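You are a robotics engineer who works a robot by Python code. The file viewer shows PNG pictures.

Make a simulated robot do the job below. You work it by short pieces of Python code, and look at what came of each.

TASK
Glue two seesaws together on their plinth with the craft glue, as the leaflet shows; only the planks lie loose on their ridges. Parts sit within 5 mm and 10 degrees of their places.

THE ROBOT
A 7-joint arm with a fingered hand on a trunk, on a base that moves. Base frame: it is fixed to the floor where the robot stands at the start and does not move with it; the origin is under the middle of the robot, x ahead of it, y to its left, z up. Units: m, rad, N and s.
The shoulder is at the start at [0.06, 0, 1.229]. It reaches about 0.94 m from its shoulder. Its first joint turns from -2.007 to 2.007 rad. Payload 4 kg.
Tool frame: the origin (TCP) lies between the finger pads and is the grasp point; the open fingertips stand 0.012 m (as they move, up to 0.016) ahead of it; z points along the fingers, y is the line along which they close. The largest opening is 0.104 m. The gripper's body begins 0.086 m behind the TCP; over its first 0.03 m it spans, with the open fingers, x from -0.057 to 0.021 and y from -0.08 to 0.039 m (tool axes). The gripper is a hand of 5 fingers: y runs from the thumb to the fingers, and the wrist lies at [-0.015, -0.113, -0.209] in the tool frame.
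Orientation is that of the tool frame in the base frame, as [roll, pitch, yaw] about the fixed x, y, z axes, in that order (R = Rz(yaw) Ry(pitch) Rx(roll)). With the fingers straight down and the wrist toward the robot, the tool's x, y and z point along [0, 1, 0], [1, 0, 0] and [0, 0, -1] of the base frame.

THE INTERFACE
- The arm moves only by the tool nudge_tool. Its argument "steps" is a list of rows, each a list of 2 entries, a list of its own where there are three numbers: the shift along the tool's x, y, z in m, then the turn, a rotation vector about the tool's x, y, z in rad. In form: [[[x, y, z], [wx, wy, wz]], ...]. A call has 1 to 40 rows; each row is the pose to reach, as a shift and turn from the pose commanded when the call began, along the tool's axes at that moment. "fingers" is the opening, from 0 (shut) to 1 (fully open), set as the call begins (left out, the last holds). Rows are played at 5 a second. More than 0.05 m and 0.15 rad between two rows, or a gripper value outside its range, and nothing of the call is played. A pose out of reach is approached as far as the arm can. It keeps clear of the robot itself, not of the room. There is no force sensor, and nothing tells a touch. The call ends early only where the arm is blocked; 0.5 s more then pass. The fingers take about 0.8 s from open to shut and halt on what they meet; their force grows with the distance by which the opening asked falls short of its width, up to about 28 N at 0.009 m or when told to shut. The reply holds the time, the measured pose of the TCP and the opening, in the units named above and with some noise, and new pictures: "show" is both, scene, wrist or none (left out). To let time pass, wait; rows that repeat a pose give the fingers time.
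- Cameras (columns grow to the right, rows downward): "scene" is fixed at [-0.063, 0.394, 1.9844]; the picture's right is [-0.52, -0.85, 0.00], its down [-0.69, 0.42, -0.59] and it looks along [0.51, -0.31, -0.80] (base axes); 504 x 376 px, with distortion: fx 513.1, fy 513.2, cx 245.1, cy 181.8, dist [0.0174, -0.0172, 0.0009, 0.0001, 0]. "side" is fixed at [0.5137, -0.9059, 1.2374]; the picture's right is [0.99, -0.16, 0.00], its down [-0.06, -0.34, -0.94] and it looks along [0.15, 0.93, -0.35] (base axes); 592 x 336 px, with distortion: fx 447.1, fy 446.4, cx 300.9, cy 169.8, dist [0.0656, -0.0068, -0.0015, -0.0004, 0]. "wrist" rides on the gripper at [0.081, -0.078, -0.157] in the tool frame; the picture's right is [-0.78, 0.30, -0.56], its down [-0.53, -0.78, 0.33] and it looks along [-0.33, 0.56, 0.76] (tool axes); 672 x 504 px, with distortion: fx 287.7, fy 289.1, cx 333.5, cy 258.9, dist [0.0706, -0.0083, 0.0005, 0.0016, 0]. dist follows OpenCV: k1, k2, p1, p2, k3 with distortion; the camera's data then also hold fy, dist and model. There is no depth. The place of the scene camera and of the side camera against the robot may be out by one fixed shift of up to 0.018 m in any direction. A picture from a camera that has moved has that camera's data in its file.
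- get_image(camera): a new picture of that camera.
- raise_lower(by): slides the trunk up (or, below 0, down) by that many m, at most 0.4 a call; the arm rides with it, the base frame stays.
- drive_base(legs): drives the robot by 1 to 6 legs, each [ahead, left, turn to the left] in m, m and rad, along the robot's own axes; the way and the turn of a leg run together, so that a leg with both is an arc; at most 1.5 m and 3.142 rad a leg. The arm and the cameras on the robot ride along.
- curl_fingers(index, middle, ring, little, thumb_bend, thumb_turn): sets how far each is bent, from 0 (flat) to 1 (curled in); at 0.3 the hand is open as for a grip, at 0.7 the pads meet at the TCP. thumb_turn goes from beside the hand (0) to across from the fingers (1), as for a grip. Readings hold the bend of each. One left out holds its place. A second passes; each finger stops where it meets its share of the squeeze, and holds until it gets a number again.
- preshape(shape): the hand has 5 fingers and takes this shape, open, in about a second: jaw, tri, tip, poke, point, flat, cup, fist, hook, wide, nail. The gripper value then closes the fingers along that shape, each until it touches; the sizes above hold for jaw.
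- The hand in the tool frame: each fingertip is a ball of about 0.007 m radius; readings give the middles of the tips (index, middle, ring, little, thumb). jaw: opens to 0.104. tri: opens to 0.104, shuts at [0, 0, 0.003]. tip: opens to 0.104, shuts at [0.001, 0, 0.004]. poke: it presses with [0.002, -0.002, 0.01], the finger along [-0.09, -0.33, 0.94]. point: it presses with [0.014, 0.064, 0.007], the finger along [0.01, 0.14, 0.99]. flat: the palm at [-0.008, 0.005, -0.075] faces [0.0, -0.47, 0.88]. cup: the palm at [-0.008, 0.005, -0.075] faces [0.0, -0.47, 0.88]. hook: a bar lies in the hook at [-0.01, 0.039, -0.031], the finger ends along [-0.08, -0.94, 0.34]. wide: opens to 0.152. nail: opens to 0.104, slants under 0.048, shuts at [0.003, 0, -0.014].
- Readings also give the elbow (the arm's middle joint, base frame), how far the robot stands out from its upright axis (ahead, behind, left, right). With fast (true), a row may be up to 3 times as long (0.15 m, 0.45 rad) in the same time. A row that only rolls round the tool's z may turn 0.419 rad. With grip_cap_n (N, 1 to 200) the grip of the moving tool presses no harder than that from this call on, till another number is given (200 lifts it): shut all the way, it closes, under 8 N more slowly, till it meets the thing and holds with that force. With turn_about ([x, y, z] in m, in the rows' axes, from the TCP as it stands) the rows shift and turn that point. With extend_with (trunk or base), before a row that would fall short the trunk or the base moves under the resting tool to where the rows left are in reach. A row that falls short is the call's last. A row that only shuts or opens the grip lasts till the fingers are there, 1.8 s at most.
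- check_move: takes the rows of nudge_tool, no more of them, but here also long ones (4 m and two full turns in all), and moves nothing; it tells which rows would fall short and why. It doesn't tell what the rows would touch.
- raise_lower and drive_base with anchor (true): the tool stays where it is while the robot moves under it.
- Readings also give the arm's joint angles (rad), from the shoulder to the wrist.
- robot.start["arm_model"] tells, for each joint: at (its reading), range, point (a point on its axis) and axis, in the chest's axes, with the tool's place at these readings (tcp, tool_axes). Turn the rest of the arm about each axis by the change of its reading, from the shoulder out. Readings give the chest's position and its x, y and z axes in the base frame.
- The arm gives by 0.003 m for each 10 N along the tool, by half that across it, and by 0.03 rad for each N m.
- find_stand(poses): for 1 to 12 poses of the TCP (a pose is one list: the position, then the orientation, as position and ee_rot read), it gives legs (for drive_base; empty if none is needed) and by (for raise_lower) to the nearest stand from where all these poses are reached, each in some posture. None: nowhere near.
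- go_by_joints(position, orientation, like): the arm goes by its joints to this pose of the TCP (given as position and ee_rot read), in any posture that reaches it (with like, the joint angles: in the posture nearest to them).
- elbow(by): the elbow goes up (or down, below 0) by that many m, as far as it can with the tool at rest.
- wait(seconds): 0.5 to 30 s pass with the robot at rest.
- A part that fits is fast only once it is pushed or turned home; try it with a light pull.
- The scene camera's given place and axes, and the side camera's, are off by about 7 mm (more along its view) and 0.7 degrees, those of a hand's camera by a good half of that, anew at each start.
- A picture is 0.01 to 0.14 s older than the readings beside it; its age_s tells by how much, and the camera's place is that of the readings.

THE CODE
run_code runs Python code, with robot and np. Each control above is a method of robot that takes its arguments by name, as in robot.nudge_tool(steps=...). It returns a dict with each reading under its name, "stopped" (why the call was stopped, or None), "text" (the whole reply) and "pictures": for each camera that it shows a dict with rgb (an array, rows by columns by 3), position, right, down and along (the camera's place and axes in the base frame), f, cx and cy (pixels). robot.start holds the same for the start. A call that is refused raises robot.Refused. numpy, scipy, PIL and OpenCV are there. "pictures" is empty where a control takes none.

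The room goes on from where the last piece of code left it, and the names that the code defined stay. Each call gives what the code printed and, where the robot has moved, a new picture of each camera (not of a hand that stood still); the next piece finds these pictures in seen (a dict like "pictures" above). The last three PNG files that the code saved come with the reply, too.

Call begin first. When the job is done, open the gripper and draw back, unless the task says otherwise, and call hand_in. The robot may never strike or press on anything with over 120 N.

Request:
begin()

```text
The code runs in /workdir/runs/start0.
clock: 0.0
position: [0.3626, -0.2857, 1.1124]
ee_rot: [-3.141, -0.001, 1.571]
gripper_width: 0.1036
shape: jaw
bend: [0.3, 0.3, 0.3, 0.3, 0.3, 0.97]
fingertips: [[0.0059, 0.0577, 0.0029], [-0.0109, 0.0588, 0.0045], [-0.0281, 0.0583, -0.0003], [-0.0438, 0.0567, -0.0191], [0.0007, -0.0591, 0.0018]]
joint angles: [1.559, 0.351, 0.63, 2.04, 0.672, 0.543, -1.532]
elbow: [0.0619, -0.117, 1.5563]
trunk travel left (down, up): [-0.809, 0.181]
robot x, y, heading: [-0.0033, 0.001, -0.002]
stands out: [0.437, 0.276, 0.276, 0.349]
chest position: [0.0003, -0.0001, 1.228]
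chest axes: [[1.0, 0.0, -0.0005], [0.0, 1.0, 0.0004], [0.0005, -0.0004, 1.0]]
at 0 s; pictures: scene, wrist, side
```

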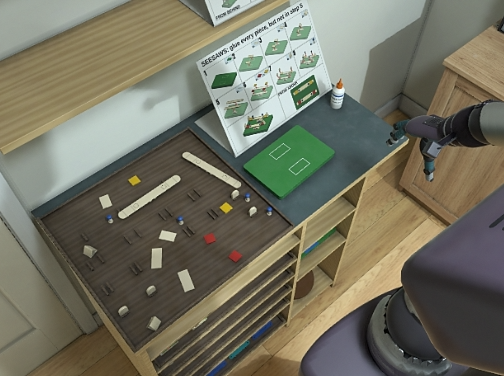

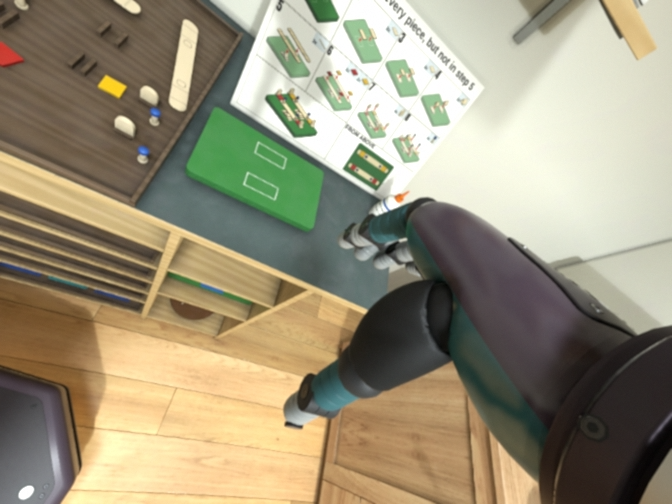

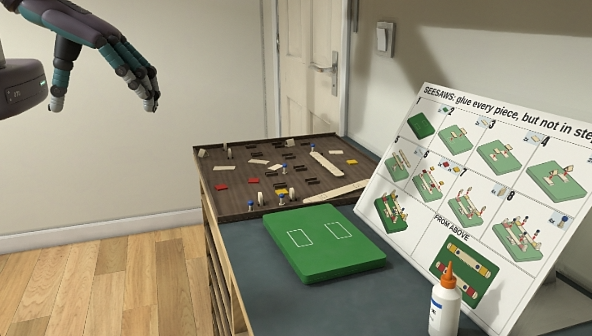

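```python
import cv2, os, json
from PIL import Image
print(os.getcwd())
S=robot.start
for k,v in S.items():
    if k!='pictures': print(k, ':', v)
for c,p in S['pictures'].items():
    print(c,{k:v for k,v in p.items() if k!='rgb'})
def save(img,name,s=2,box=None):
    if box is not None:
        img=img[box[1]:box[3],box[0]:box[2]]
    im=cv2.resize(img,None,fx=s,fy=s,interpolation=cv2.INTER_CUBIC)
    Image.fromarray(im).save(name)
P=S['pictures']
save(P['scene']['rgb'],'a.png',3)
save(P['side']['rgb'],'b.png',5,(340,70,592,336))
save(P['wrist']['rgb'],'c.png',4,(220,0,490,230))
```

```text
/workdir/runs/start0
stopped : None
text : clock: 0.0
position: [0.3626, -0.2857, 1.1124]
ee_rot: [-3.141, -0.001, 1.571]
gripper_width: 0.1036
shape: jaw
bend: [0.3, 0.3, 0.3, 0.3, 0.3, 0.97]
fingertips: [[0.0059, 0.0577, 0.0029], [-0.0109, 0.0588, 0.0045], [-0.0281, 0.0583, -0.0003], [-0.0438, 0.0567, -0.0191], [0.0007, -0.0591, 0.0018]]
joint angles: [1.559, 0.351, 0.63, 2.04, 0.672, 0.543, -1.532]
elbow: [0.0619, -0.117, 1.5563]
trunk travel left (down, up): [-0.809, 0.181]
robot x, y, heading: [-0.0033, 0.001, -0.002]
stands out: [0.437, 0.276, 0.276, 0.349]
chest position: [0.0003, -0.0001, 1.228]
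chest axes: [[1.0, 0.0, -0.0005], [0.0, 1.0, 0.0004], [0.0005, -0.0004, 1.0]]
clock : 0.0
position : [0.3626, -0.2857, 1.1124]
ee_rot : [-3.141, -0.001, 1.571]
gripper_width : 0.1036
shape : jaw
bend : [0.3, 0.3, 0.3, 0.3, 0.3, 0.97]
fingertips : [[0.0059, 0.0577, 0.0029], [-0.0109, 0.0588, 0.0045], [-0.0281, 0.0583, -0.0003], [-0.0438, 0.0567, -0.0191], [0.0007, -0.0591, 0.0018]]
joint angles : [1.559, 0.351, 0.63, 2.04, 0.672, 0.543, -1.532]
elbow : [0.0619, -0.117, 1.5563]
trunk travel left (down, up) : [-0.809, 0.181]
robot x, y, heading : [-0.0033, 0.001, -0.002]
stands out : [0.437, 0.276, 0.276, 0.349]
chest position : [0.0003, -0.0001, 1.228]
chest axes : [[1.0, 0.0, -0.0005], [0.0, 1.0, 0.0004], [0.0005, -0.0004, 1.0]]
arm_model : {'at': [1.55875, 0.35064, 0.62919, 2.03977, 0.67125, 0.54245, -1.5324], 'range': [[-1.95477, 1.95477], [-0.31416, 2.70526], [-2.56563, 2.56563], [0.03491, 2.6529], [-2.86234, 2.86234], [-2.00713, 2.00713], [-3.00197, 3.00197]], 'point': [[0.0594, 0.0004, -0.0999], [0.0594, 0.0005, 0.0001], [0.0598, -0.0356, 0.0988], [0.0607, -0.1196, 0.3289], [0.1202, -0.1774, 0.2537], [0.2467, -0.3002, 0.0938], [0.2889, -0.3003, 0.0379]], 'axis': [[0.0005, -0.0004, -1.0], [0.9999, 0.012, 0.0005], [0.0037, -0.3431, 0.9393], [0.8017, 0.5625, 0.2023], [0.5316, -0.516, -0.6717], [0.7978, 0.0386, 0.6017], [0.6022, -0.0002, -0.7984]], 'slides': [False, False, False, False, False, False, False], 'tcp': [0.3603, -0.2853, -0.1154], 'tool_axes': [[0.0, 1.0, -0.0003], [1.0, 0.0, 0.0004], [0.0004, -0.0003, -1.0]]}
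scene {'position': array([-0.063 ,  0.394 ,  1.9844]), 'right': array([-0.5214, -0.8533,  0.    ]), 'down': array([-0.6862,  0.4193, -0.5944]), 'along': array([ 0.5072, -0.3099, -0.8042]), 'f': 513.1, 'cx': 245.1, 'cy': 181.8, 'fy': 513.2, 'dist': array([ 0.0174, -0.0172,  0.0009,  0.0001,  0.    ]), 'model': 'radial', 'age_s': 0.1}
wrist {'position': array([ 0.2836, -0.2067,  1.2699]), 'right': array([ 0.2957, -0.776 ,  0.5571]), 'down': array([-0.7767, -0.5349, -0.3327]), 'along': array([ 0.5562, -0.3343, -0.7609]), 'f': 287.7, 'cx': 333.5, 'cy': 258.9, 'fy': 289.1, 'dist': array([ 0.0706, -0.0083,  0.0005,  0.0016,  0.    ]), 'model': 'radial', 'age_s': 0.038}
side {'position': array([ 0.5137, -0.9059,  1.2374]), 'right': array([ 0.9865, -0.1639,  0.    ]), 'down': array([-0.0569, -0.3423, -0.9378]), 'along': array([ 0.1537,  0.9252, -0.347 ]), 'f': 447.1, 'cx': 300.9, 'cy': 169.8, 'fy': 446.4, 'dist': array([ 0.0656, -0.0068, -0.0015, -0.0004,  0.    ]), 'model': 'radial', 'age_s': 0.072}
at 0 s; pictures: a.png, b.png, c.png
```

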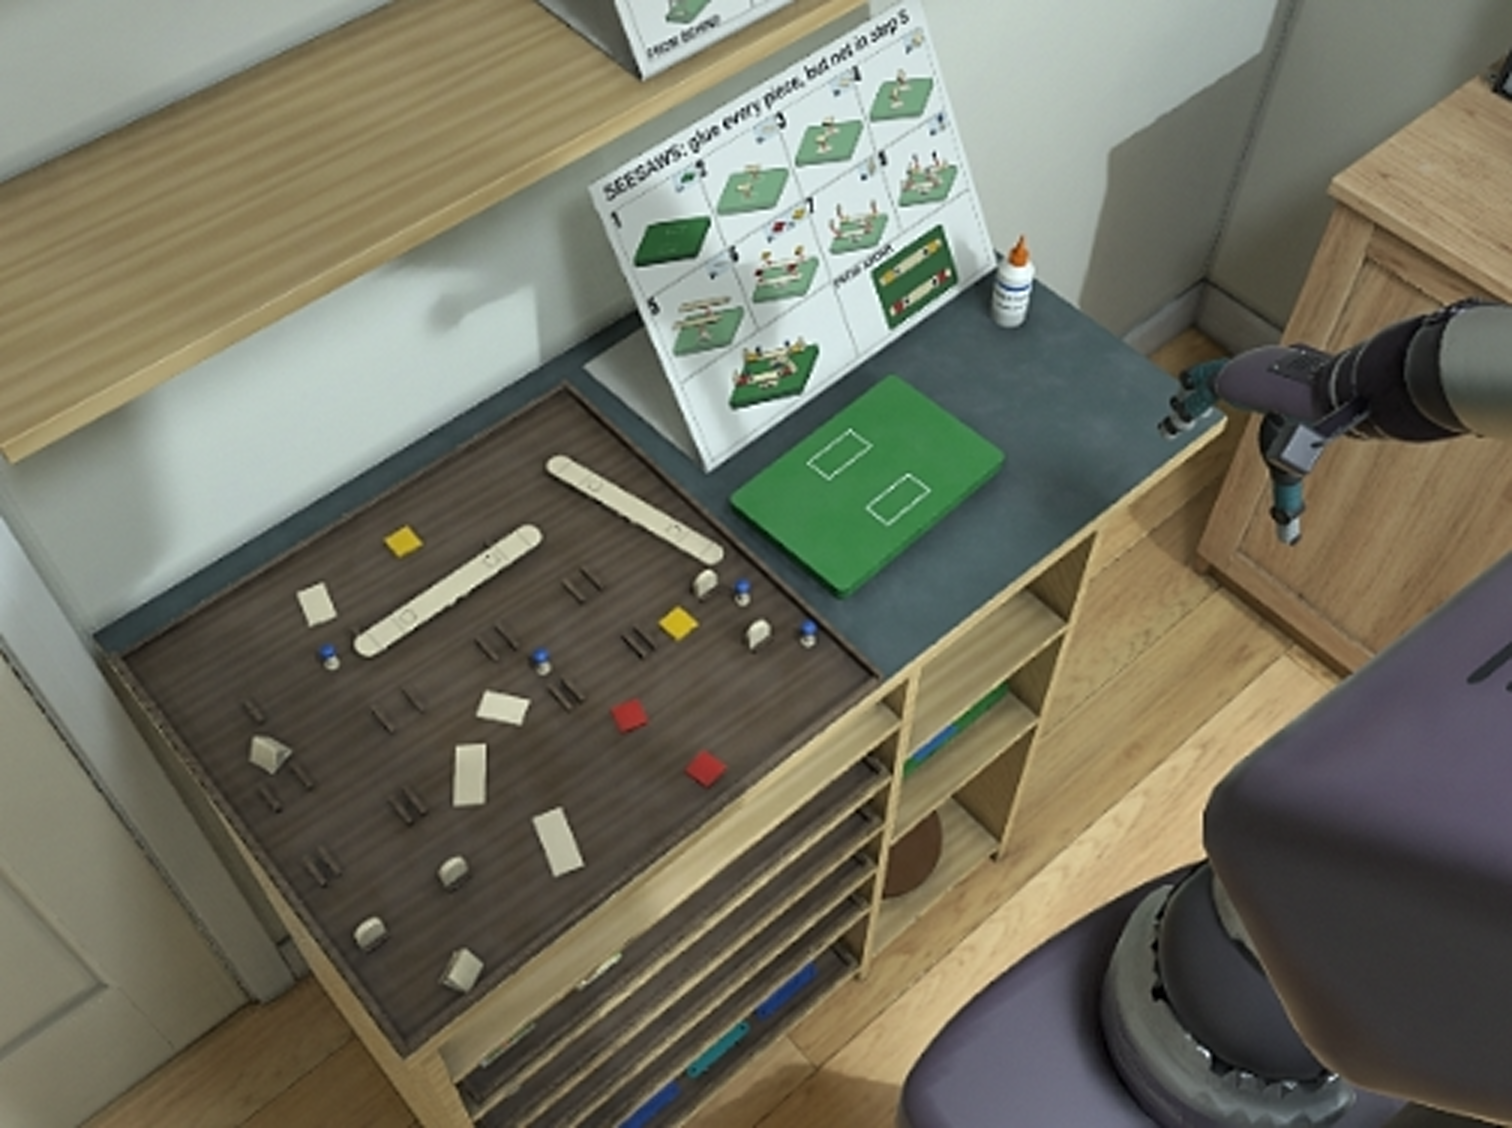

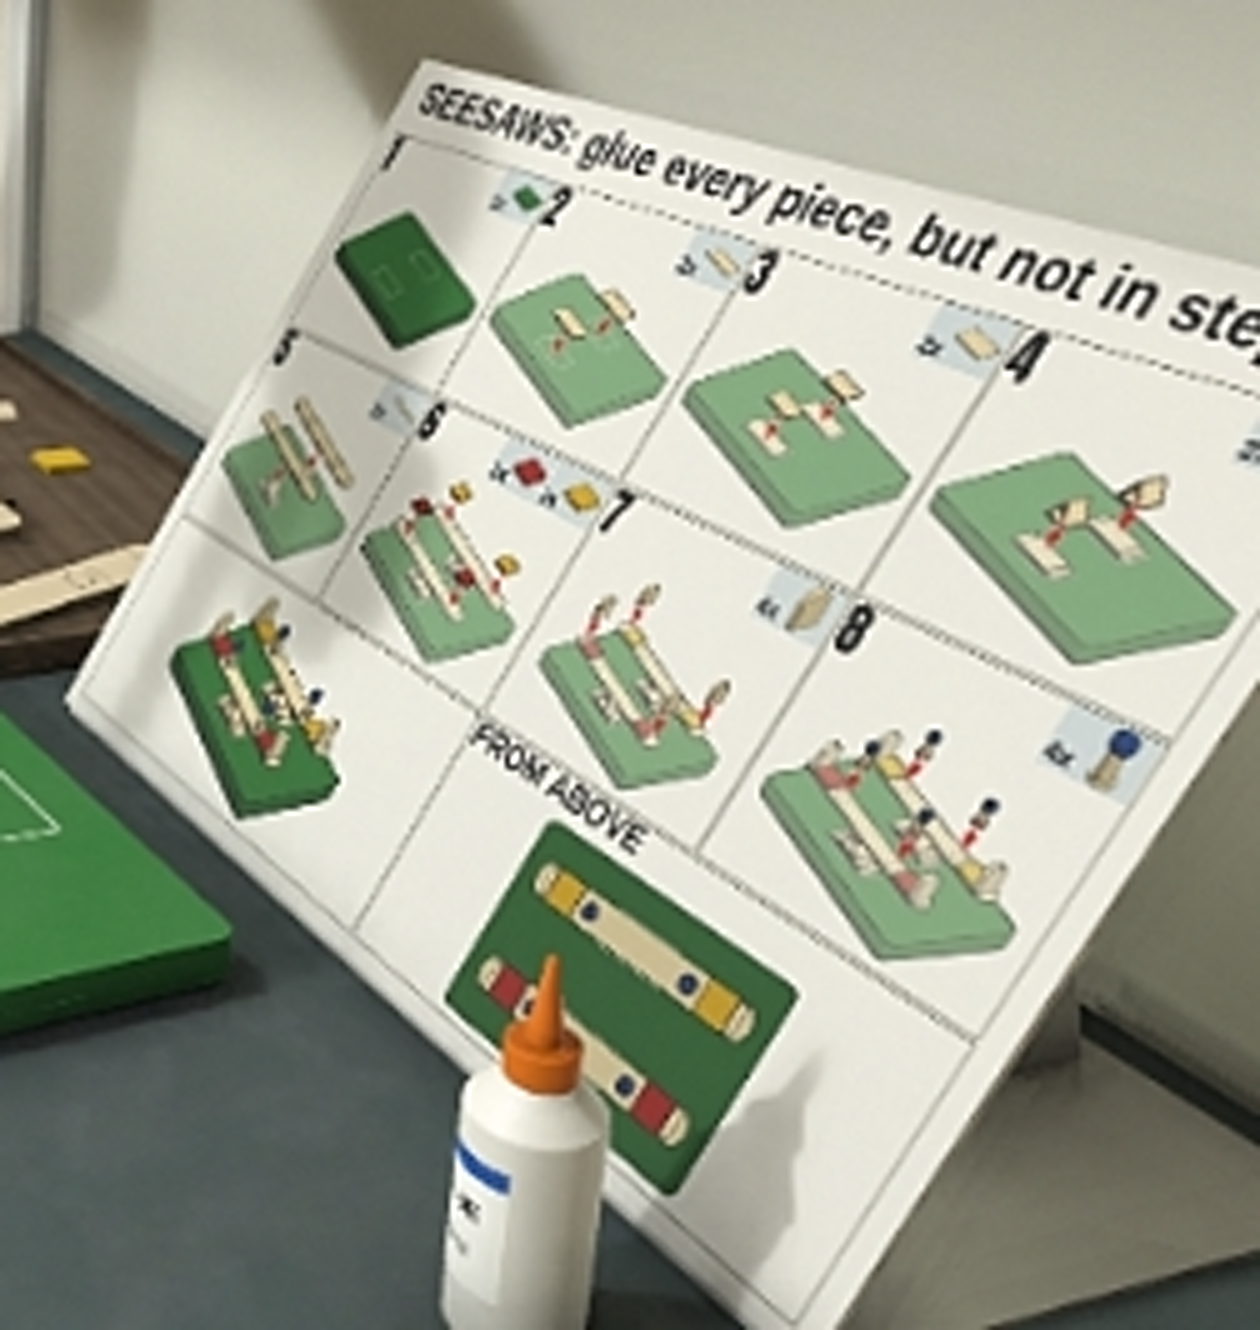

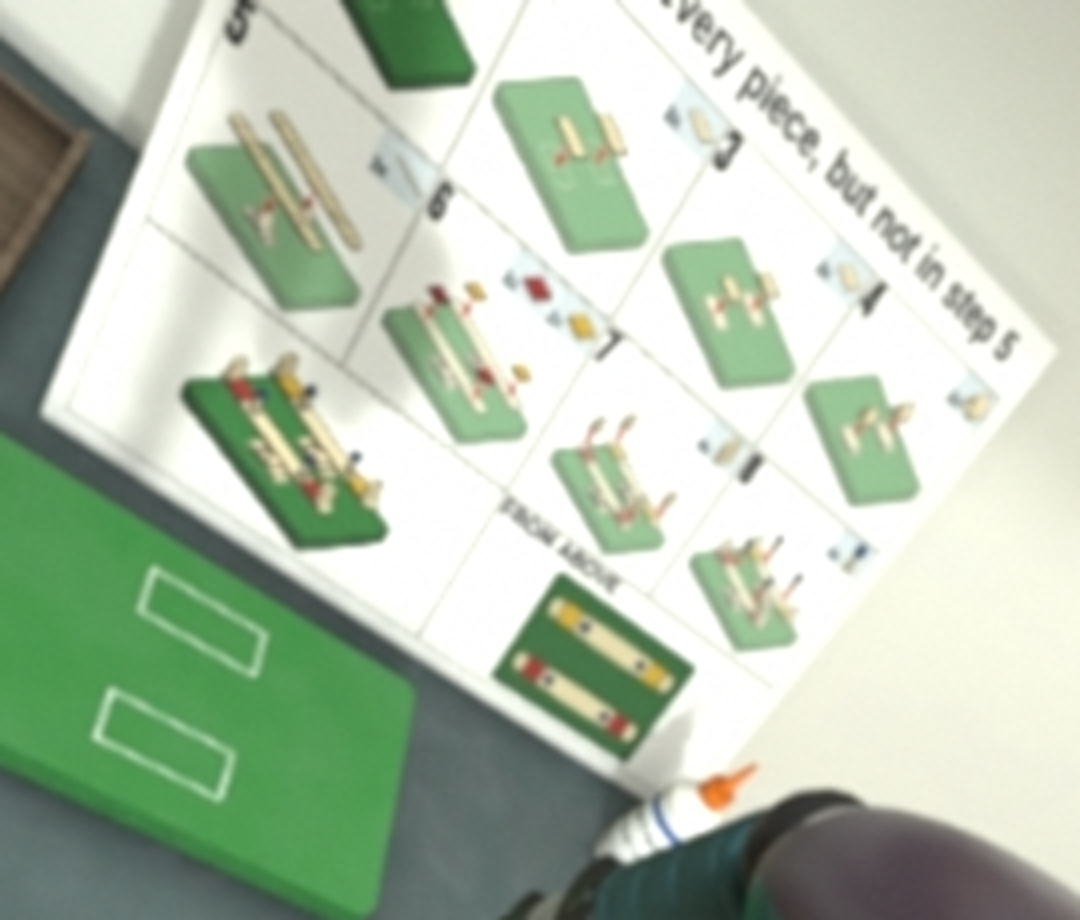

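```python
from scipy.spatial.transform import Rotation as Rot, Slerp
np.set_printoptions(precision=4,suppress=True,linewidth=150)
def Kof(p): return np.array([[p['f'],0,p['cx']],[0,p.get('fy',p['f']),p['cy']],[0,0,1.]])
def Rof(p): return np.array([p['right'],p['down'],p['along']],float)
def ray(p,uv):
    uv=np.array(uv,float).reshape(-1,1,2)
    n=cv2.undistortPoints(uv,Kof(p),np.array(p['dist'],float)).reshape(-1,2)
    d=np.c_[n,np.ones(len(n))]@Rof(p)
    return d/np.linalg.norm(d,axis=1,keepdims=True)
def proj(p,X):
    X=np.array(X,float).reshape(-1,3)
    Xc=(X-p['position'])@Rof(p).T
    return cv2.projectPoints(Xc,np.zeros(3),np.zeros(3),Kof(p),np.array(p['dist'],float))[0].reshape(-1,2)
def onz(p,uv,z):
    d=ray(p,uv); t=(z-p['position'][2])/d[:,2]
    return p['position']+d*t[:,None]
def tri(obs):
    A=np.zeros((3,3));b=np.zeros(3)
    for p,uv in obs:
        d=ray(p,uv)[0]; M=np.eye(3)-np.outer(d,d); A+=M; b+=M@p['position']
    X=np.linalg.solve(A,b)
    return X,[float(np.round(np.linalg.norm(proj(p,X)[0]-uv),1)) for p,uv in obs]
sc,sd,wr=P['scene'],P['side'],P['wrist']
print('plinth near right',tri([(sc,(334.5,153)),(sd,(304,277)),(wr,(312,226))]))
print('plinth far right',tri([(sc,(297,125)),(sd,(386,256)),(wr,(323,172))]))
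print('plinth far left',tri([(sc,(243,166)),(sd,(330,203)),(wr,(216,107))]))
print('plinth near left',tri([(sc,(281,197)),(sd,(261,215)),(wr,(186,170))]))
print('glue tip',tri([(sc,(340.5,78.5)),(sd,(450,261)),(wr,(409,191.5))]))
print('leaflet TL',tri([(sc,(196,62)),(sd,(424,82))]))
print('leaflet BL',tri([(sc,(235.5,157)),(sd,(353,211)),(wr,(230,103))]))
print('leaflet TR',tri([(sc,(305,0)),(wr,(484,88))]))
print('tray near right',tri([(sc,(294,226)),(sd,(218,217)),(wr,(133,204))]))
print('tray near left',tri([(sc,(135,353)),(sd,(193,146))]))
print('tray far left',tri([(sc,(37,219)),(sd,(334,132))]))
```

```text
plinth near right (array([ 0.6173, -0.3236,  0.8447]), [2.4, 2.0, 5.1])
plinth far right (array([ 0.7584, -0.293 ,  0.8474]), [1.8, 0.4, 2.8])
plinth far left (array([ 0.7132, -0.0738,  0.8456]), [2.5, 0.8, 3.7])
plinth near left (array([ 0.5673, -0.1057,  0.8452]), [2.2, 0.7, 4.4])
glue tip (array([ 0.7776, -0.4558,  0.9375]), [1.2, 1.5, 2.3])
leaflet TL (array([ 0.9065, -0.0466,  1.0872]), [0.7, 1.0])
leaflet BL (array([ 0.7634, -0.0795,  0.8274]), [2.0, 0.4, 3.4])
leaflet TR (array([ 0.9793, -0.4556,  1.0894]), [2.4, 3.6])
tray near right (array([ 0.4803, -0.0865,  0.8361]), [3.0, 2.1, 5.1])
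tray near left (array([0.3963, 0.4099, 0.835 ]), [4.8, 3.6])
tray far left (array([0.8497, 0.4829, 0.8387]), [2.5, 2.0])
at 0 s; pictures: none, as the robot has not moved
```

```python
class St: pass
st=St()
def pose_of(r): return np.array(r['position'],float), Rot.from_euler('xyz',r['ee_rot']).as_matrix()
st.p,st.R=pose_of(S); st.last=S
# camera in tool
p0,R0=pose_of(S)
CAM_T=R0.T@(wr['position']-p0); CAM_R=R0.T@Rof(wr).T   # columns: right,down,along in tool
print(CAM_T,CAM_R)
def rows_to(poses,dp=0.03,dr=0.1):
    rows=[];pa,Ra=st.p,st.R
    for pb,Rb in poses:
        pb=np.array(pb,float)
        rv=Rot.from_matrix(Ra.T@Rb).as_rotvec()
        n=max(1,int(np.ceil(max(np.linalg.norm(pb-pa)/dp,np.linalg.norm(rv)/dr)-1e-6)))
        for i in range(1,n+1):
            rows.append((pa+(pb-pa)*i/n,Ra@Rot.from_rotvec(rv*i/n).as_matrix()))
        pa,Ra=pb,Rb
    return rows
def rel(rows):
    return [[(st.R.T@(p-st.p)).tolist(),Rot.from_matrix(st.R.T@R).as_rotvec().tolist()] for p,R in rows]
def play(rows,quiet=False,**kw):
    r=None
    while rows:
        ch,rows=rows[:40],rows[40:]
        k=dict(kw)
        if rows: k.pop('show',None)
        r=robot.nudge_tool(steps=rel(ch),**k)
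        st.last=r
        pm,Rm=pose_of(r)
        e=pm-ch[-1][0]; er=np.linalg.norm(Rot.from_matrix(ch[-1][1].T@Rm).as_rotvec())
        if r['stopped'] or np.linalg.norm(e)>0.008 or er>0.05:
            print('!! stopped/short:',r['stopped'],'err',e,er); print(r['text'])
            st.p,st.R=pm,Rm; st.ok=False
            return r
        st.p,st.R=ch[-1]; st.ok=True
        if not quiet: print('t',r['clock'],'pos',pm,'err mm',np.round(e*1000,1),'rot',round(er,4),'w',r['gripper_width'])
    return r
def go(p=None,R=None,dp=0.03,dr=0.1,**kw):
    return play(rows_to([(st.p if p is None else p,st.R if R is None else R)],dp,dr),**kw)
def chk(poses):
    r=robot.check_move(steps=rel(poses)); return r['text']
def minrot(a,b):
    a=np.array(a,float)/np.linalg.norm(a);b=np.array(b,float)/np.linalg.norm(b)
    c=np.cross(a,b);s=np.linalg.norm(c)
    return Rot.from_rotvec(c/max(s,1e-9)*np.arctan2(s,a@b)).as_matrix()
def Rz(a): return Rot.from_euler('z',a,degrees=True).as_matrix()
RD=np.array([[0,1,0],[1,0,0],[0,0,-1.]]).T
def look(campos,d,Rref=None,roll=0):
    Rref=RD if Rref is None else Rref
    d=np.array(d,float)/np.linalg.norm(d)
    R=Rot.from_rotvec(d*np.radians(roll)).as_matrix()@minrot(Rref@CAM_R[:,2],d)@Rref
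    return np.array(campos)-R@CAM_T,R
nL=np.array([0.857,0.151,-0.49])
p,R=look(np.array([0.87,-0.30,0.96])-0.33*nL,nL)
print(p,R,chk([(p,R)]))
```

```text
[ 0.0792 -0.0791 -0.1574] [[-0.7755 -0.5351 -0.3352]
 [ 0.2952 -0.7766  0.5566]
 [-0.5581  0.3326  0.7602]]
[ 0.7386 -0.3385  1.0024] [[-0.4306  0.8433  0.3216]
 [ 0.8798  0.3129  0.3577]
 [ 0.2011  0.437  -0.8767]] every row is in reach
fingertips at the last pose, as now bent (base frame): [[0.784, -0.314, 1.027], [0.793, -0.328, 1.023], [0.799, -0.345, 1.023], [0.797, -0.365, 1.036], [0.688, -0.356, 0.975]]
at 0 s; pictures: scene, wrist, side
```

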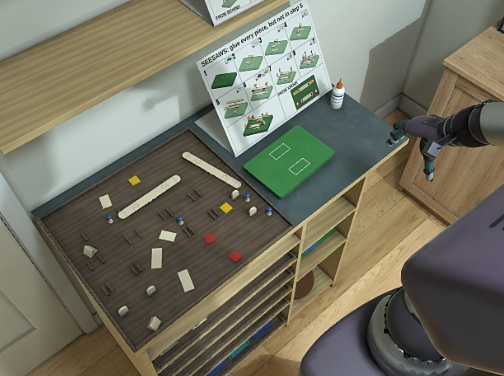

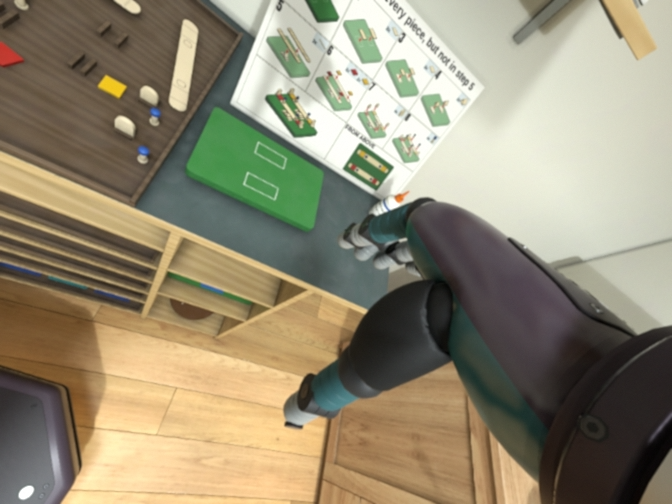

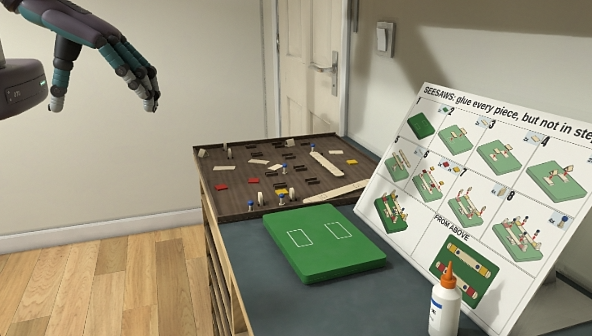

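```python
print('shelf right front corner',tri([(sc,(289,2)),(wr,(654,49))]))
for z in (1.25,1.3,1.35,1.4): print(z,onz(sc,[(2,150),(289,2),(214,26)],z))
r=robot.preshape(shape='fist'); print(r['text'])
p,R=look(np.array([0.55,-0.33,1.15]),(0.85,-0.1,-0.6))
print(p,chk([(p,R)]))
r=go(p,R)
```

```text
shelf right front corner (array([ 0.7651, -0.3578,  1.2591]), [44.1, 103.1])
1.25 [[ 0.6989  0.4584  1.25  ]
 [ 0.8028 -0.2583  1.25  ]
 [ 0.8163 -0.0597  1.25  ]]
1.3 [[ 0.647   0.454   1.3   ]
 [ 0.7438 -0.2139  1.3   ]
 [ 0.7564 -0.0288  1.3   ]]
1.35 [[ 0.5951  0.4496  1.35  ]
 [ 0.6849 -0.1695  1.35  ]
 [ 0.6966  0.0021  1.35  ]]
1.4 [[ 0.5433  0.4452  1.4   ]
 [ 0.626  -0.1251  1.4   ]
 [ 0.6367  0.033   1.4   ]]
clock: 1.6
position: [0.3622, -0.2856, 1.112]
ee_rot: [-3.141, -0.001, 1.571]
gripper_width: 0.0
shape: fist
bend: [0.97, 0.96, 0.97, 0.95, 0.89, 0.65]
fingertips: [[0.0063, -0.0058, -0.0542], [-0.0101, -0.0077, -0.0514], [-0.025, -0.01, -0.0595], [-0.037, -0.0105, -0.0591], [0.0211, 0.0222, -0.0209]]
joint angles: [1.56, 0.351, 0.63, 2.04, 0.672, 0.541, -1.534]
elbow: [0.0619, -0.117, 1.5563]
trunk travel left (down, up): [-0.809, 0.181]
robot x, y, heading: [-0.0033, 0.001, -0.002]
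stands out: [0.403, 0.276, 0.276, 0.349]
chest position: [0.0002, -0.0001, 1.228]
chest axes: [[1.0, 0.0, -0.0004], [0.0, 1.0, 0.0004], [0.0004, -0.0004, 1.0]]
[ 0.6871 -0.3665  1.019 ] every row is in reach
fingertips at the last pose, as now bent (base frame): [[0.663, -0.37, 1.069], [0.666, -0.386, 1.066], [0.665, -0.402, 1.07], [0.667, -0.414, 1.07], [0.695, -0.345, 1.048]]
t 5.5 pos [ 0.6873 -0.3663  1.0182] err mm [ 0.2  0.2 -0.8] rot 0.0035 w 0.0
at 6 s; pictures: scene, wrist, side
```

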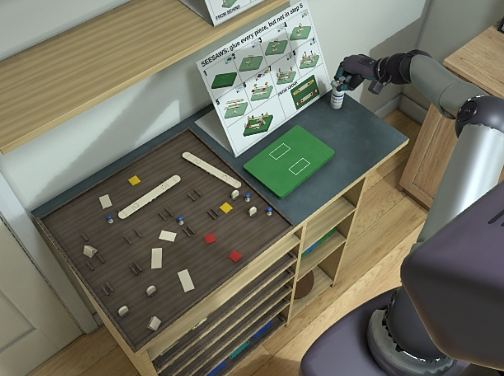

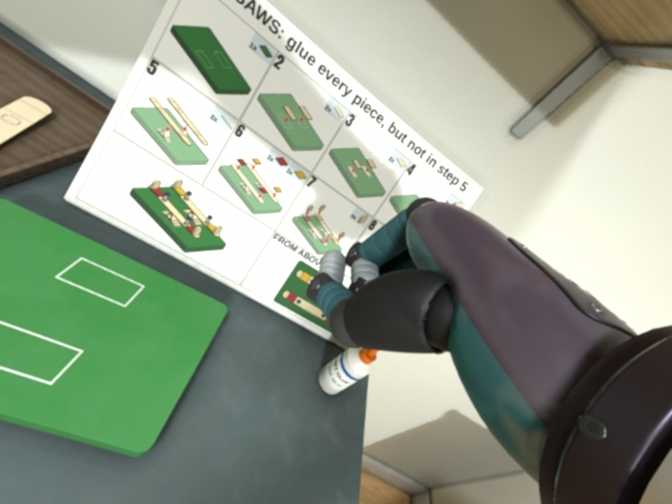

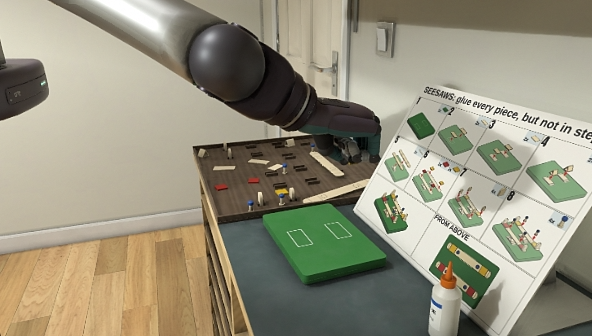

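```python
def rect(p,o,ex,ey,W,H,res=0.0003):
    # o top-left corner, ex right, ey down
    u,v=np.meshgrid(np.arange(int(W/res))*res,np.arange(int(H/res))*res)
    X=np.array(o)+u[...,None]*np.array(ex)+v[...,None]*np.array(ey)
    Xc=(X-p['position'])@Rof(p).T
    x=Xc[...,0]/Xc[...,2];y=Xc[...,1]/Xc[...,2]
    k1,k2,p1,p2,k3=p['dist'];r2=x*x+y*y
    f=1+k1*r2+k2*r2**2+k3*r2**3
    xd=x*f+2*p1*x*y+p2*(r2+2*x*x);yd=y*f+p1*(r2+2*y*y)+2*p2*x*y
    mx=xd*p['f']+p['cx'];my=yd*p.get('fy',p['f'])+p['cy']
    bad=(Xc[...,2]<0.01)|(r2>3.5); mx[bad]=-100
    return cv2.remap(p['rgb'],mx.astype('f4'),my.astype('f4'),cv2.INTER_CUBIC)
def unit(v): v=np.array(v,float); return v/np.linalg.norm(v)
LTL=np.array([0.9065,-0.0466,1.0872]);LBL=np.array([0.7634,-0.0795,0.8274]);LTR=np.array([0.9793,-0.4556,1.0894])
Lx=unit(LTR-LTL);Ly=unit(LBL-LTL);Ln=np.cross(Lx,Ly);print(Lx,Ly,Ln)
w1=seen['wrist']
Image.fromarray(rect(w1,LTL-0.01*Lx-0.01*Ly,Lx,Ly,0.44,0.32)).save('a.png')
print('bracket',tri([(wr,(516,40)),(w1,(513,135))]))
```

```text
[ 0.1752 -0.9845  0.0053] [-0.4795 -0.1102 -0.8706] [ 0.8577  0.15   -0.4914]
bracket (array([ 1.0797, -0.4628,  1.1534]), [0.2, 0.3])
at 6 s; pictures: a.png
```

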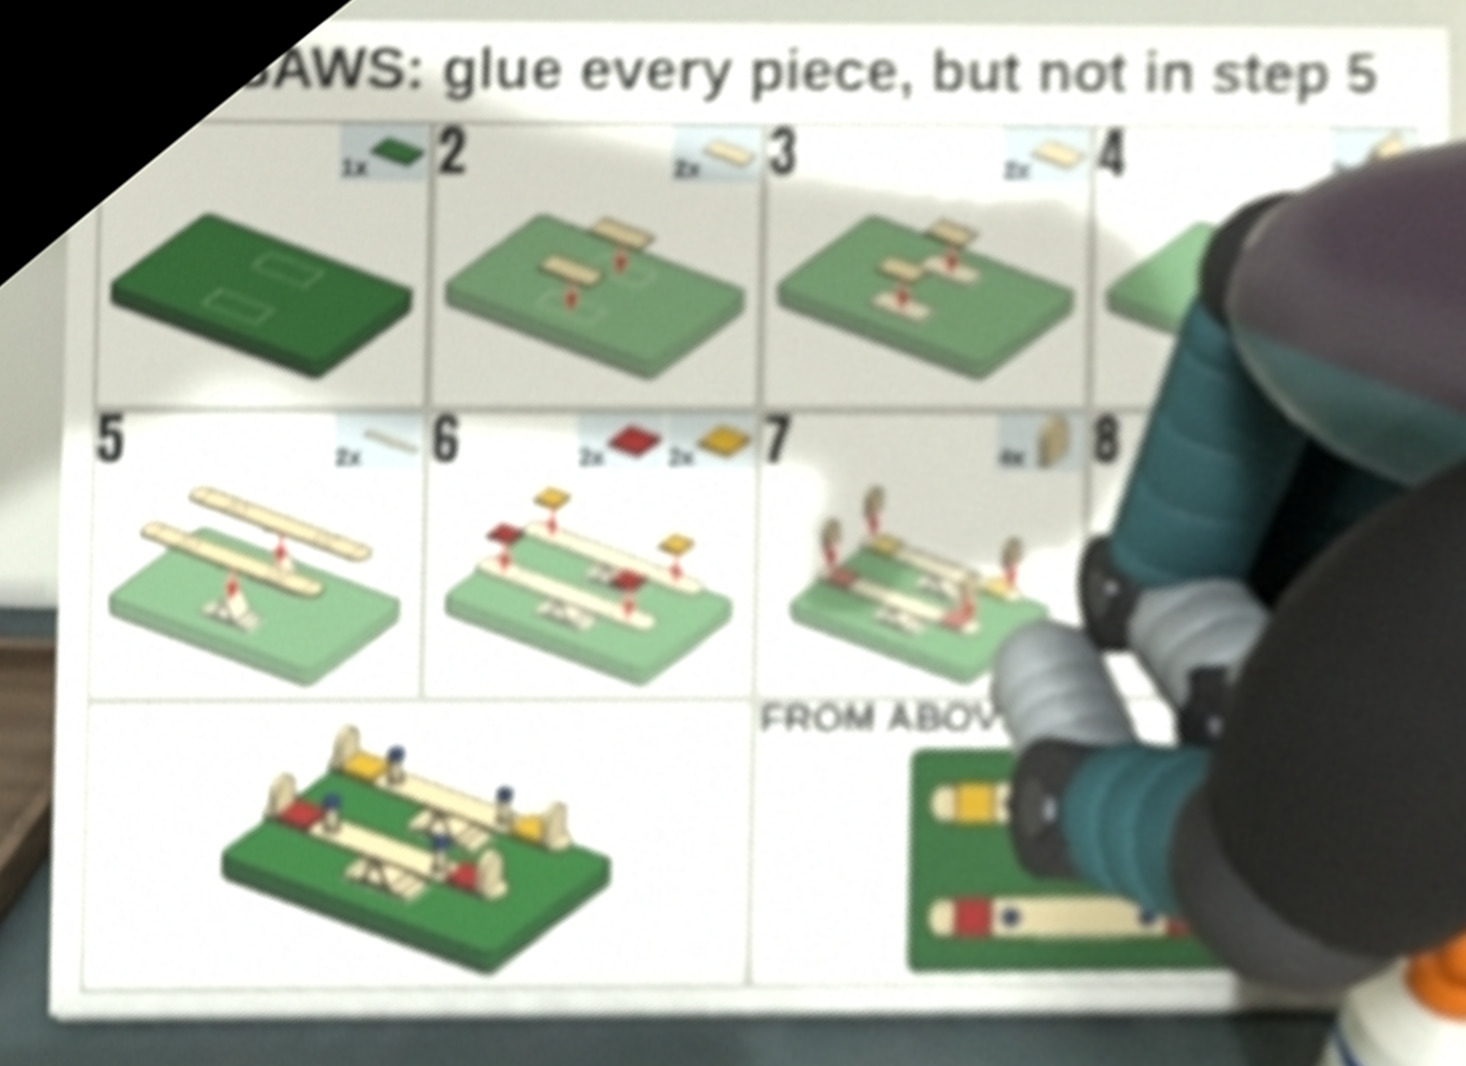

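```python
def pxdir(uv):
    n=cv2.undistortPoints(np.array(uv,float).reshape(1,1,2),Kof(wr),wr['dist']).ravel()
    return CAM_R@unit([n[0],n[1],1])
def look_px(target,d,dist,uv=(220,190),Rref=None,roll=0):
    Rref=RD if Rref is None else Rref
    d=unit(d)
    R=Rot.from_rotvec(d*np.radians(roll)).as_matrix()@minrot(Rref@pxdir(uv),d)@Rref
    return np.array(target)-d*dist-R@CAM_T,R
def box_pts(lo,hi): return np.array([[x,y,z] for x in (lo[0],hi[0]) for y in (lo[1],hi[1]) for z in (lo[2],hi[2])])
FIST=box_pts([-0.058,-0.052,-0.129],[0.028,0.041,-0.012])
cands=[]
for a,b in [(0.11,0.08),(0.31,0.08),(0.11,0.19),(0.30,0.18)]:
    T=LTL+a*Lx+b*Ly
    p,R=look_px(T,Ln,0.235)
    W=p+FIST@R.T
    print(p,'clear',(-(W-LTL)@Ln).min(),'minz',W[:,2].min(),'cam',p+R@CAM_T,'wrist',p+R@np.array([-0.015,-0.113,-0.209]))
    cands.append((p,R))
print(chk(cands))
```

```text
[ 0.8264 -0.2651  1.0189] clear 0.05210840892515869 minz 1.0031549052791928 cam [ 0.6858 -0.199   1.1336] wrist [ 0.6362 -0.297   1.1585]
[ 0.8614 -0.462   1.02  ] clear 0.05210840892515868 minz 1.0042140377857458 cam [ 0.7209 -0.3959  1.1347] wrist [ 0.6712 -0.4939  1.1595]
[ 0.7736 -0.2772  0.9231] clear 0.05210840892515867 minz 0.9073913870161209 cam [ 0.6331 -0.2111  1.0379] wrist [ 0.5834 -0.3091  1.0627]
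[ 0.8117 -0.4632  0.9328] clear 0.052108408925158785 minz 0.9171033372848983 cam [ 0.6712 -0.3971  1.0476] wrist [ 0.6215 -0.495   1.0724]
would fall short: row 2, 3, 4 (row 2: joint 4 at its end (1 is at the shoulder); short by 0.121 m and 0.0 rad; no clear posture reaches the last pose from here; it does with the base 0.071 m ahead and -0.071 to the left and the trunk moved by -0.15; with extend_with the robot looks for a place from which the rows are in reach)
fingertips at the last pose, as now bent (base frame): [[0.781, -0.462, 0.983], [0.779, -0.478, 0.982], [0.775, -0.494, 0.984], [0.774, -0.506, 0.987], [0.818, -0.445, 0.96]]
at 6 s; pictures: scene, wrist, side
```

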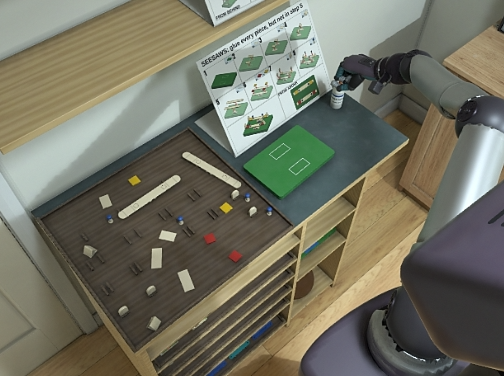

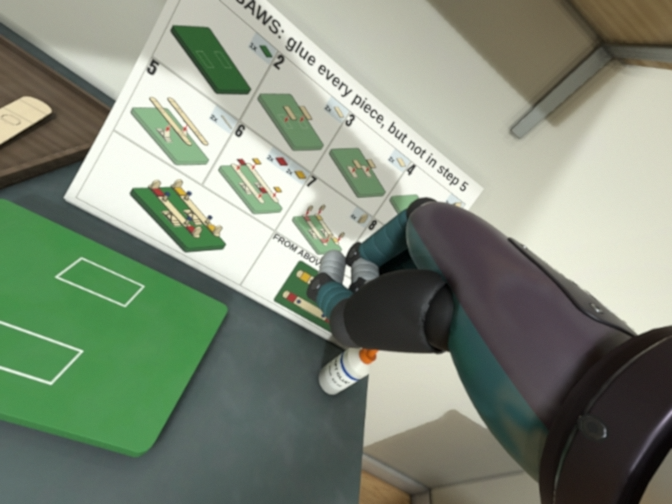

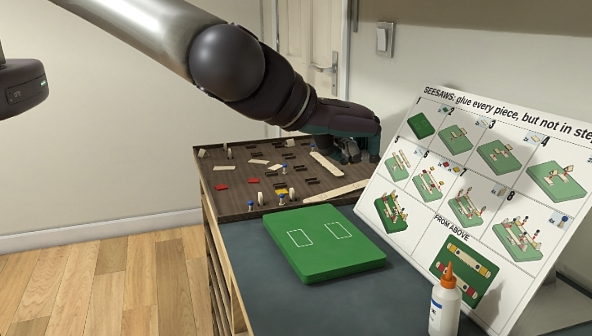

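```python
def snap(cam='wrist'):
    r=robot.get_image(camera=cam); st.last=r if 'position' in r else st.last
    return r['pictures'][cam]
def snapn(n=4,cam='wrist'):
    ps=[snap(cam) for i in range(n)]
    p=dict(ps[0]); p['rgb']=np.mean([q['rgb'].astype('f4') for q in ps],0).round().astype('u1')
    for k in ('position','right','down','along'): p[k]=np.mean([q[k] for q in ps],0)
    p['all']=ps
    return p
go(*cands[0]); L1=snapn(3)
for q in L1['all']: print(q['position'],q['along'],q['age_s'])
go(*cands[2]); L3=snapn(3)
Image.fromarray(rect(L1,LTL-0.01*Lx-0.01*Ly,Lx,Ly,0.33,0.22,0.00022)).save('a.png')
Image.fromarray(rect(L3,LTL-0.01*Lx+0.10*Ly,Lx,Ly,0.33,0.22,0.00022)).save('b.png')
```

```text
t 7.3 pos [ 0.823  -0.2667  1.0205] err mm [-3.4 -1.6  1.6] rot 0.0034 w 0.0
[ 0.6856 -0.1977  1.1356] [ 0.8332 -0.2723 -0.4813] 0.043
[ 0.6856 -0.1977  1.1356] [ 0.8332 -0.2723 -0.4813] 0.043
[ 0.6856 -0.1977  1.1356] [ 0.8332 -0.2723 -0.4813] 0.043
t 8.8 pos [ 0.7703 -0.2797  0.9235] err mm [-3.3 -2.5  0.4] rot 0.0035 w 0.0
at 9 s; pictures: scene, wrist, side, a.png, b.png
```

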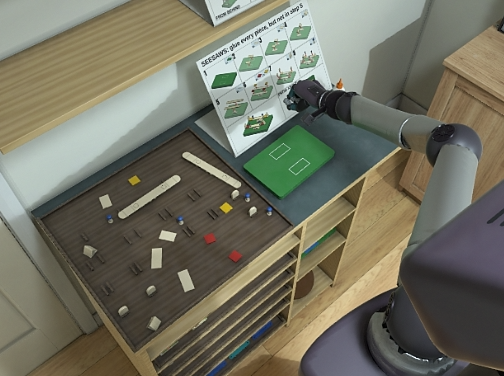

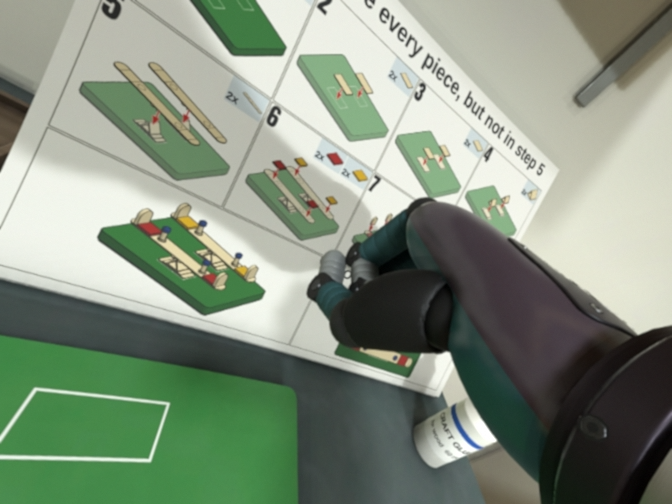

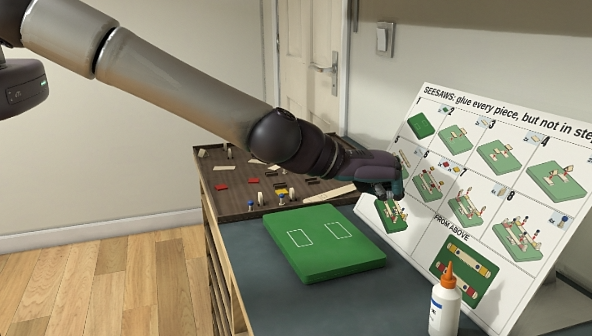

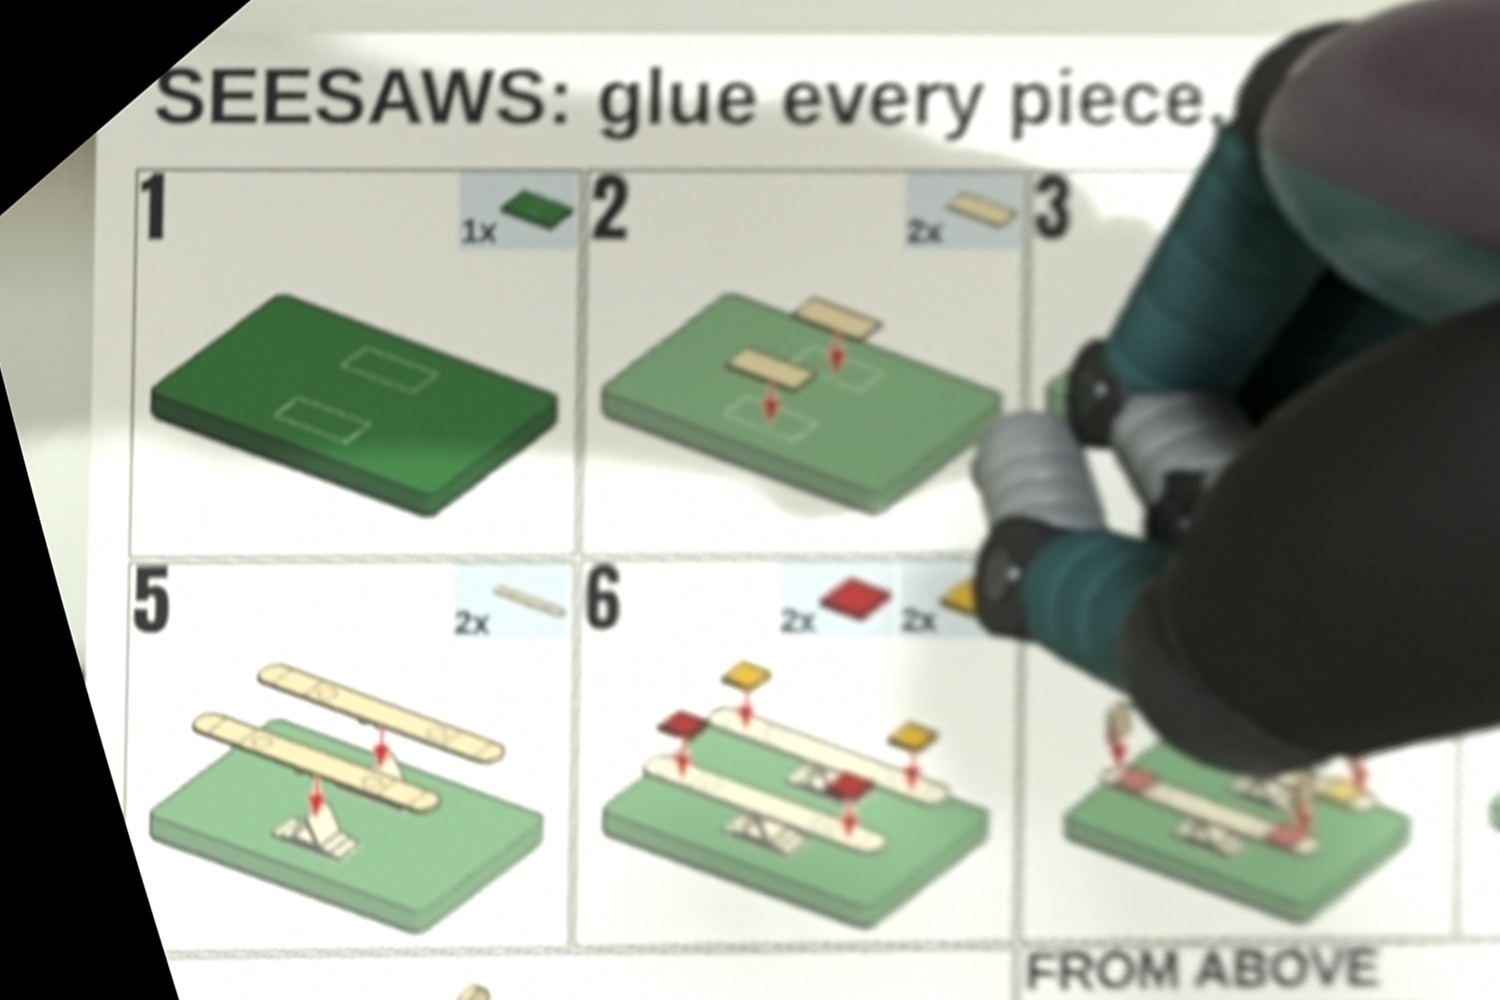

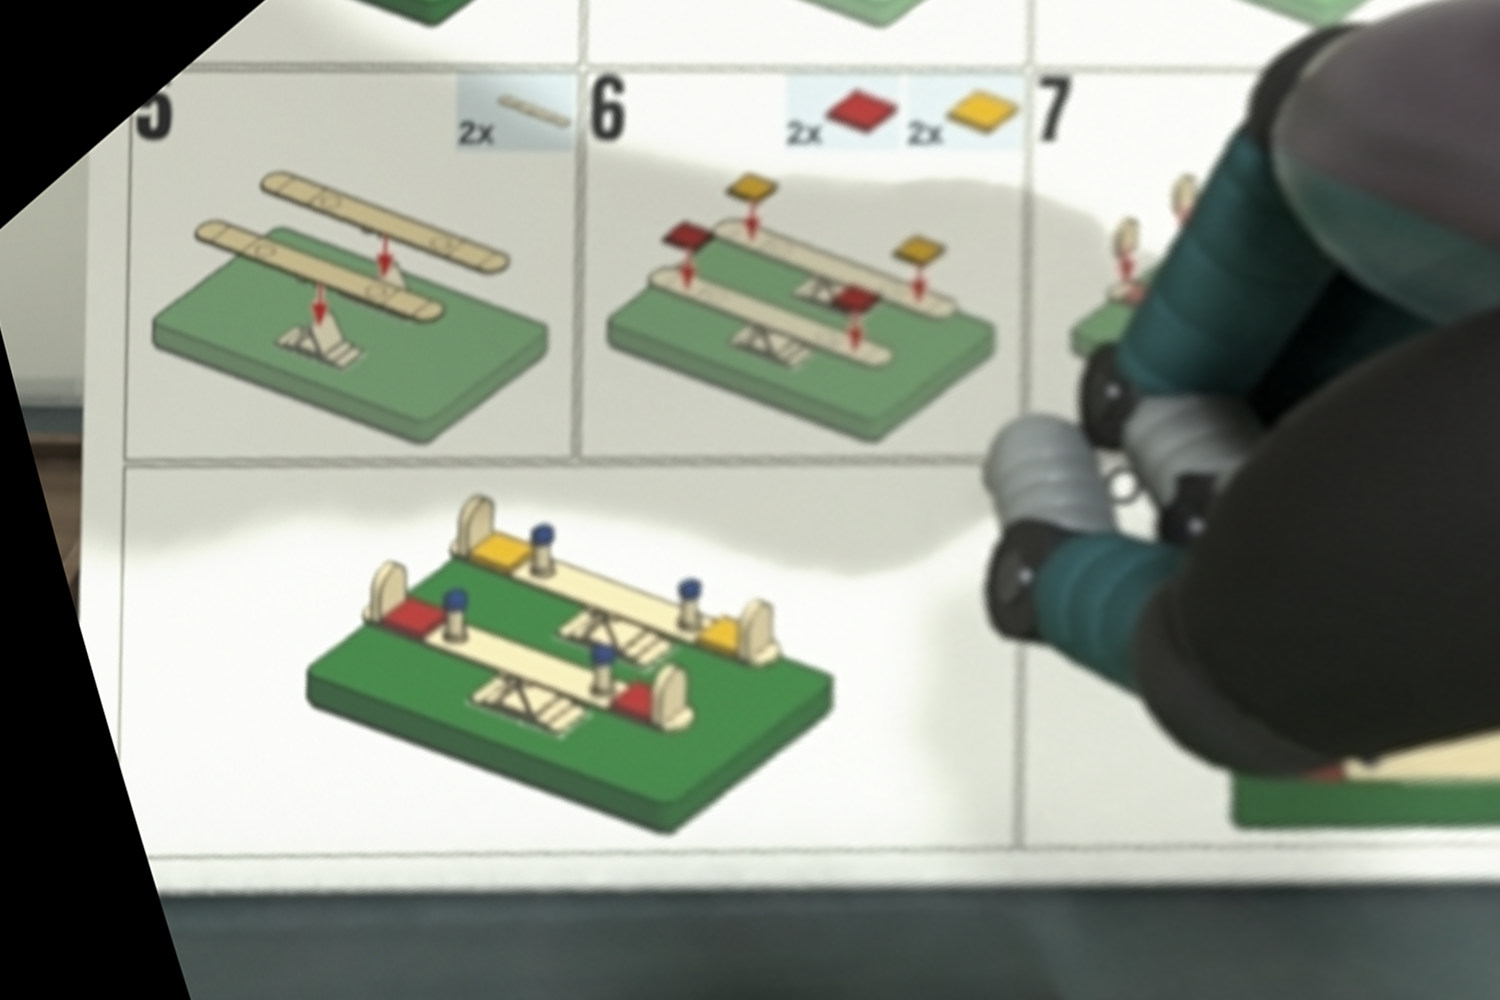

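```python
r=go([0.62,-0.29,1.08]); r=go([0.30,-0.30,1.12],RD); print(r['text'])
```

```text
t 10.9 pos [ 0.6199 -0.2911  1.0776] err mm [-0.1 -1.1 -2.4] rot 0.0035 w 0.0
t 14.5 pos [ 0.2981 -0.3001  1.1212] err mm [-1.9 -0.1  1.2] rot 0.0021 w 0.0
clock: 14.5
position: [0.2981, -0.3001, 1.1212]
ee_rot: [-3.141, 0.002, 1.571]
gripper_width: 0.0
shape: fist
bend: [1.0, 1.0, 1.0, 1.0, 0.86, 0.85]
fingertips: [[0.0066, -0.0048, -0.0573], [-0.0104, -0.0067, -0.0586], [-0.0251, -0.0096, -0.0626], [-0.0371, -0.0107, -0.0669], [0.0198, 0.0179, -0.0186]]
joint angles: [1.696, 0.276, 0.564, 2.086, 0.738, 0.688, -1.721]
elbow: [0.0503, -0.0932, 1.5646]
joints allow a turn about the tool's z of: [0.698, -2.967]
trunk travel left (down, up): [-0.809, 0.181]
robot x, y, heading: [-0.0033, 0.001, -0.002]
stands out: [0.341, 0.276, 0.276, 0.366]
chest position: [0.0011, 0.0003, 1.2286]
chest axes: [[1.0, 0.0, -0.0003], [0.0, 1.0, 0.0004], [0.0003, -0.0004, 1.0]]
at 15 s; pictures: scene, wrist, side
```

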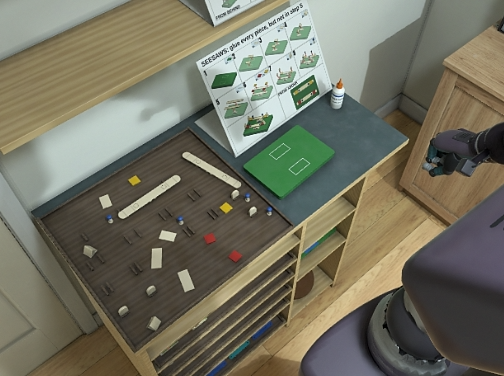

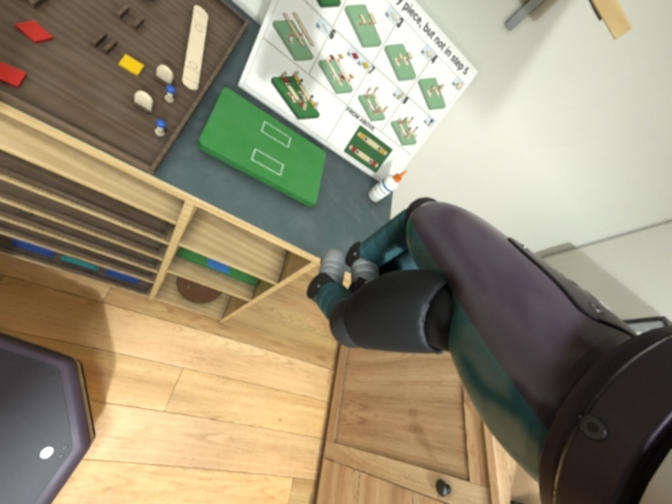

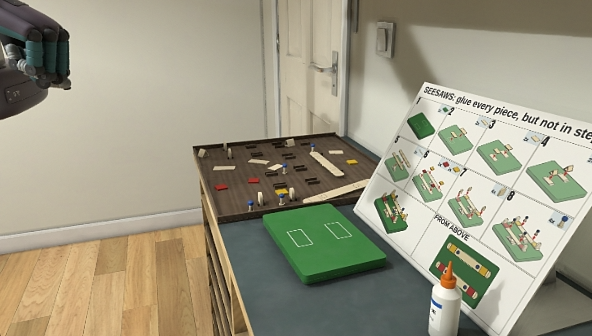

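```python
w2=seen['wrist']
print('shelf corner',tri([(wr,(654,49)),(w2,(629,27))]), tri([(wr,(637,57)),(w2,(612,38))]))
print('base corner',tri([(wr,(70,388)),(w2,(80,362))]),tri([(wr,(80,462)),(w2,(94,438))]))
print('table right front corner',tri([(sc,(408,140)),(w2,(320,262))]))
print('cabinet foot',tri([(wr,(218,337)),(w2,(223,321)),(sc,(332,286))]))
print('cabinet foot2',tri([(wr,(144,316)),(w2,(153,298)),(sc,(288,326))]))
U=np.array([np.cos(np.radians(10)),np.sin(np.radians(10)),0]);V=np.array([-U[1],U[0],0])
```

```text
shelf corner (array([ 0.7955, -0.4927,  1.2817]), [1.0, 1.0]) (array([ 0.8115, -0.4987,  1.2673]), [1.1, 1.0])
base corner (array([ 0.2583, -0.1071,  0.1014]), [1.8, 1.8]) (array([ 0.0768, -0.2574, -0.2235]), [1.8, 1.7])
table right front corner (array([ 0.3707, -0.3012,  1.1032]), [12.7, 33.2])
cabinet foot (array([ 0.5668, -0.4183, -0.0539]), [1.1, 2.0, 3.0])
cabinet foot2 (array([ 0.5118, -0.144 , -0.006 ]), [2.0, 3.4, 4.7])
at 15 s; pictures: none, as the robot has not moved
```

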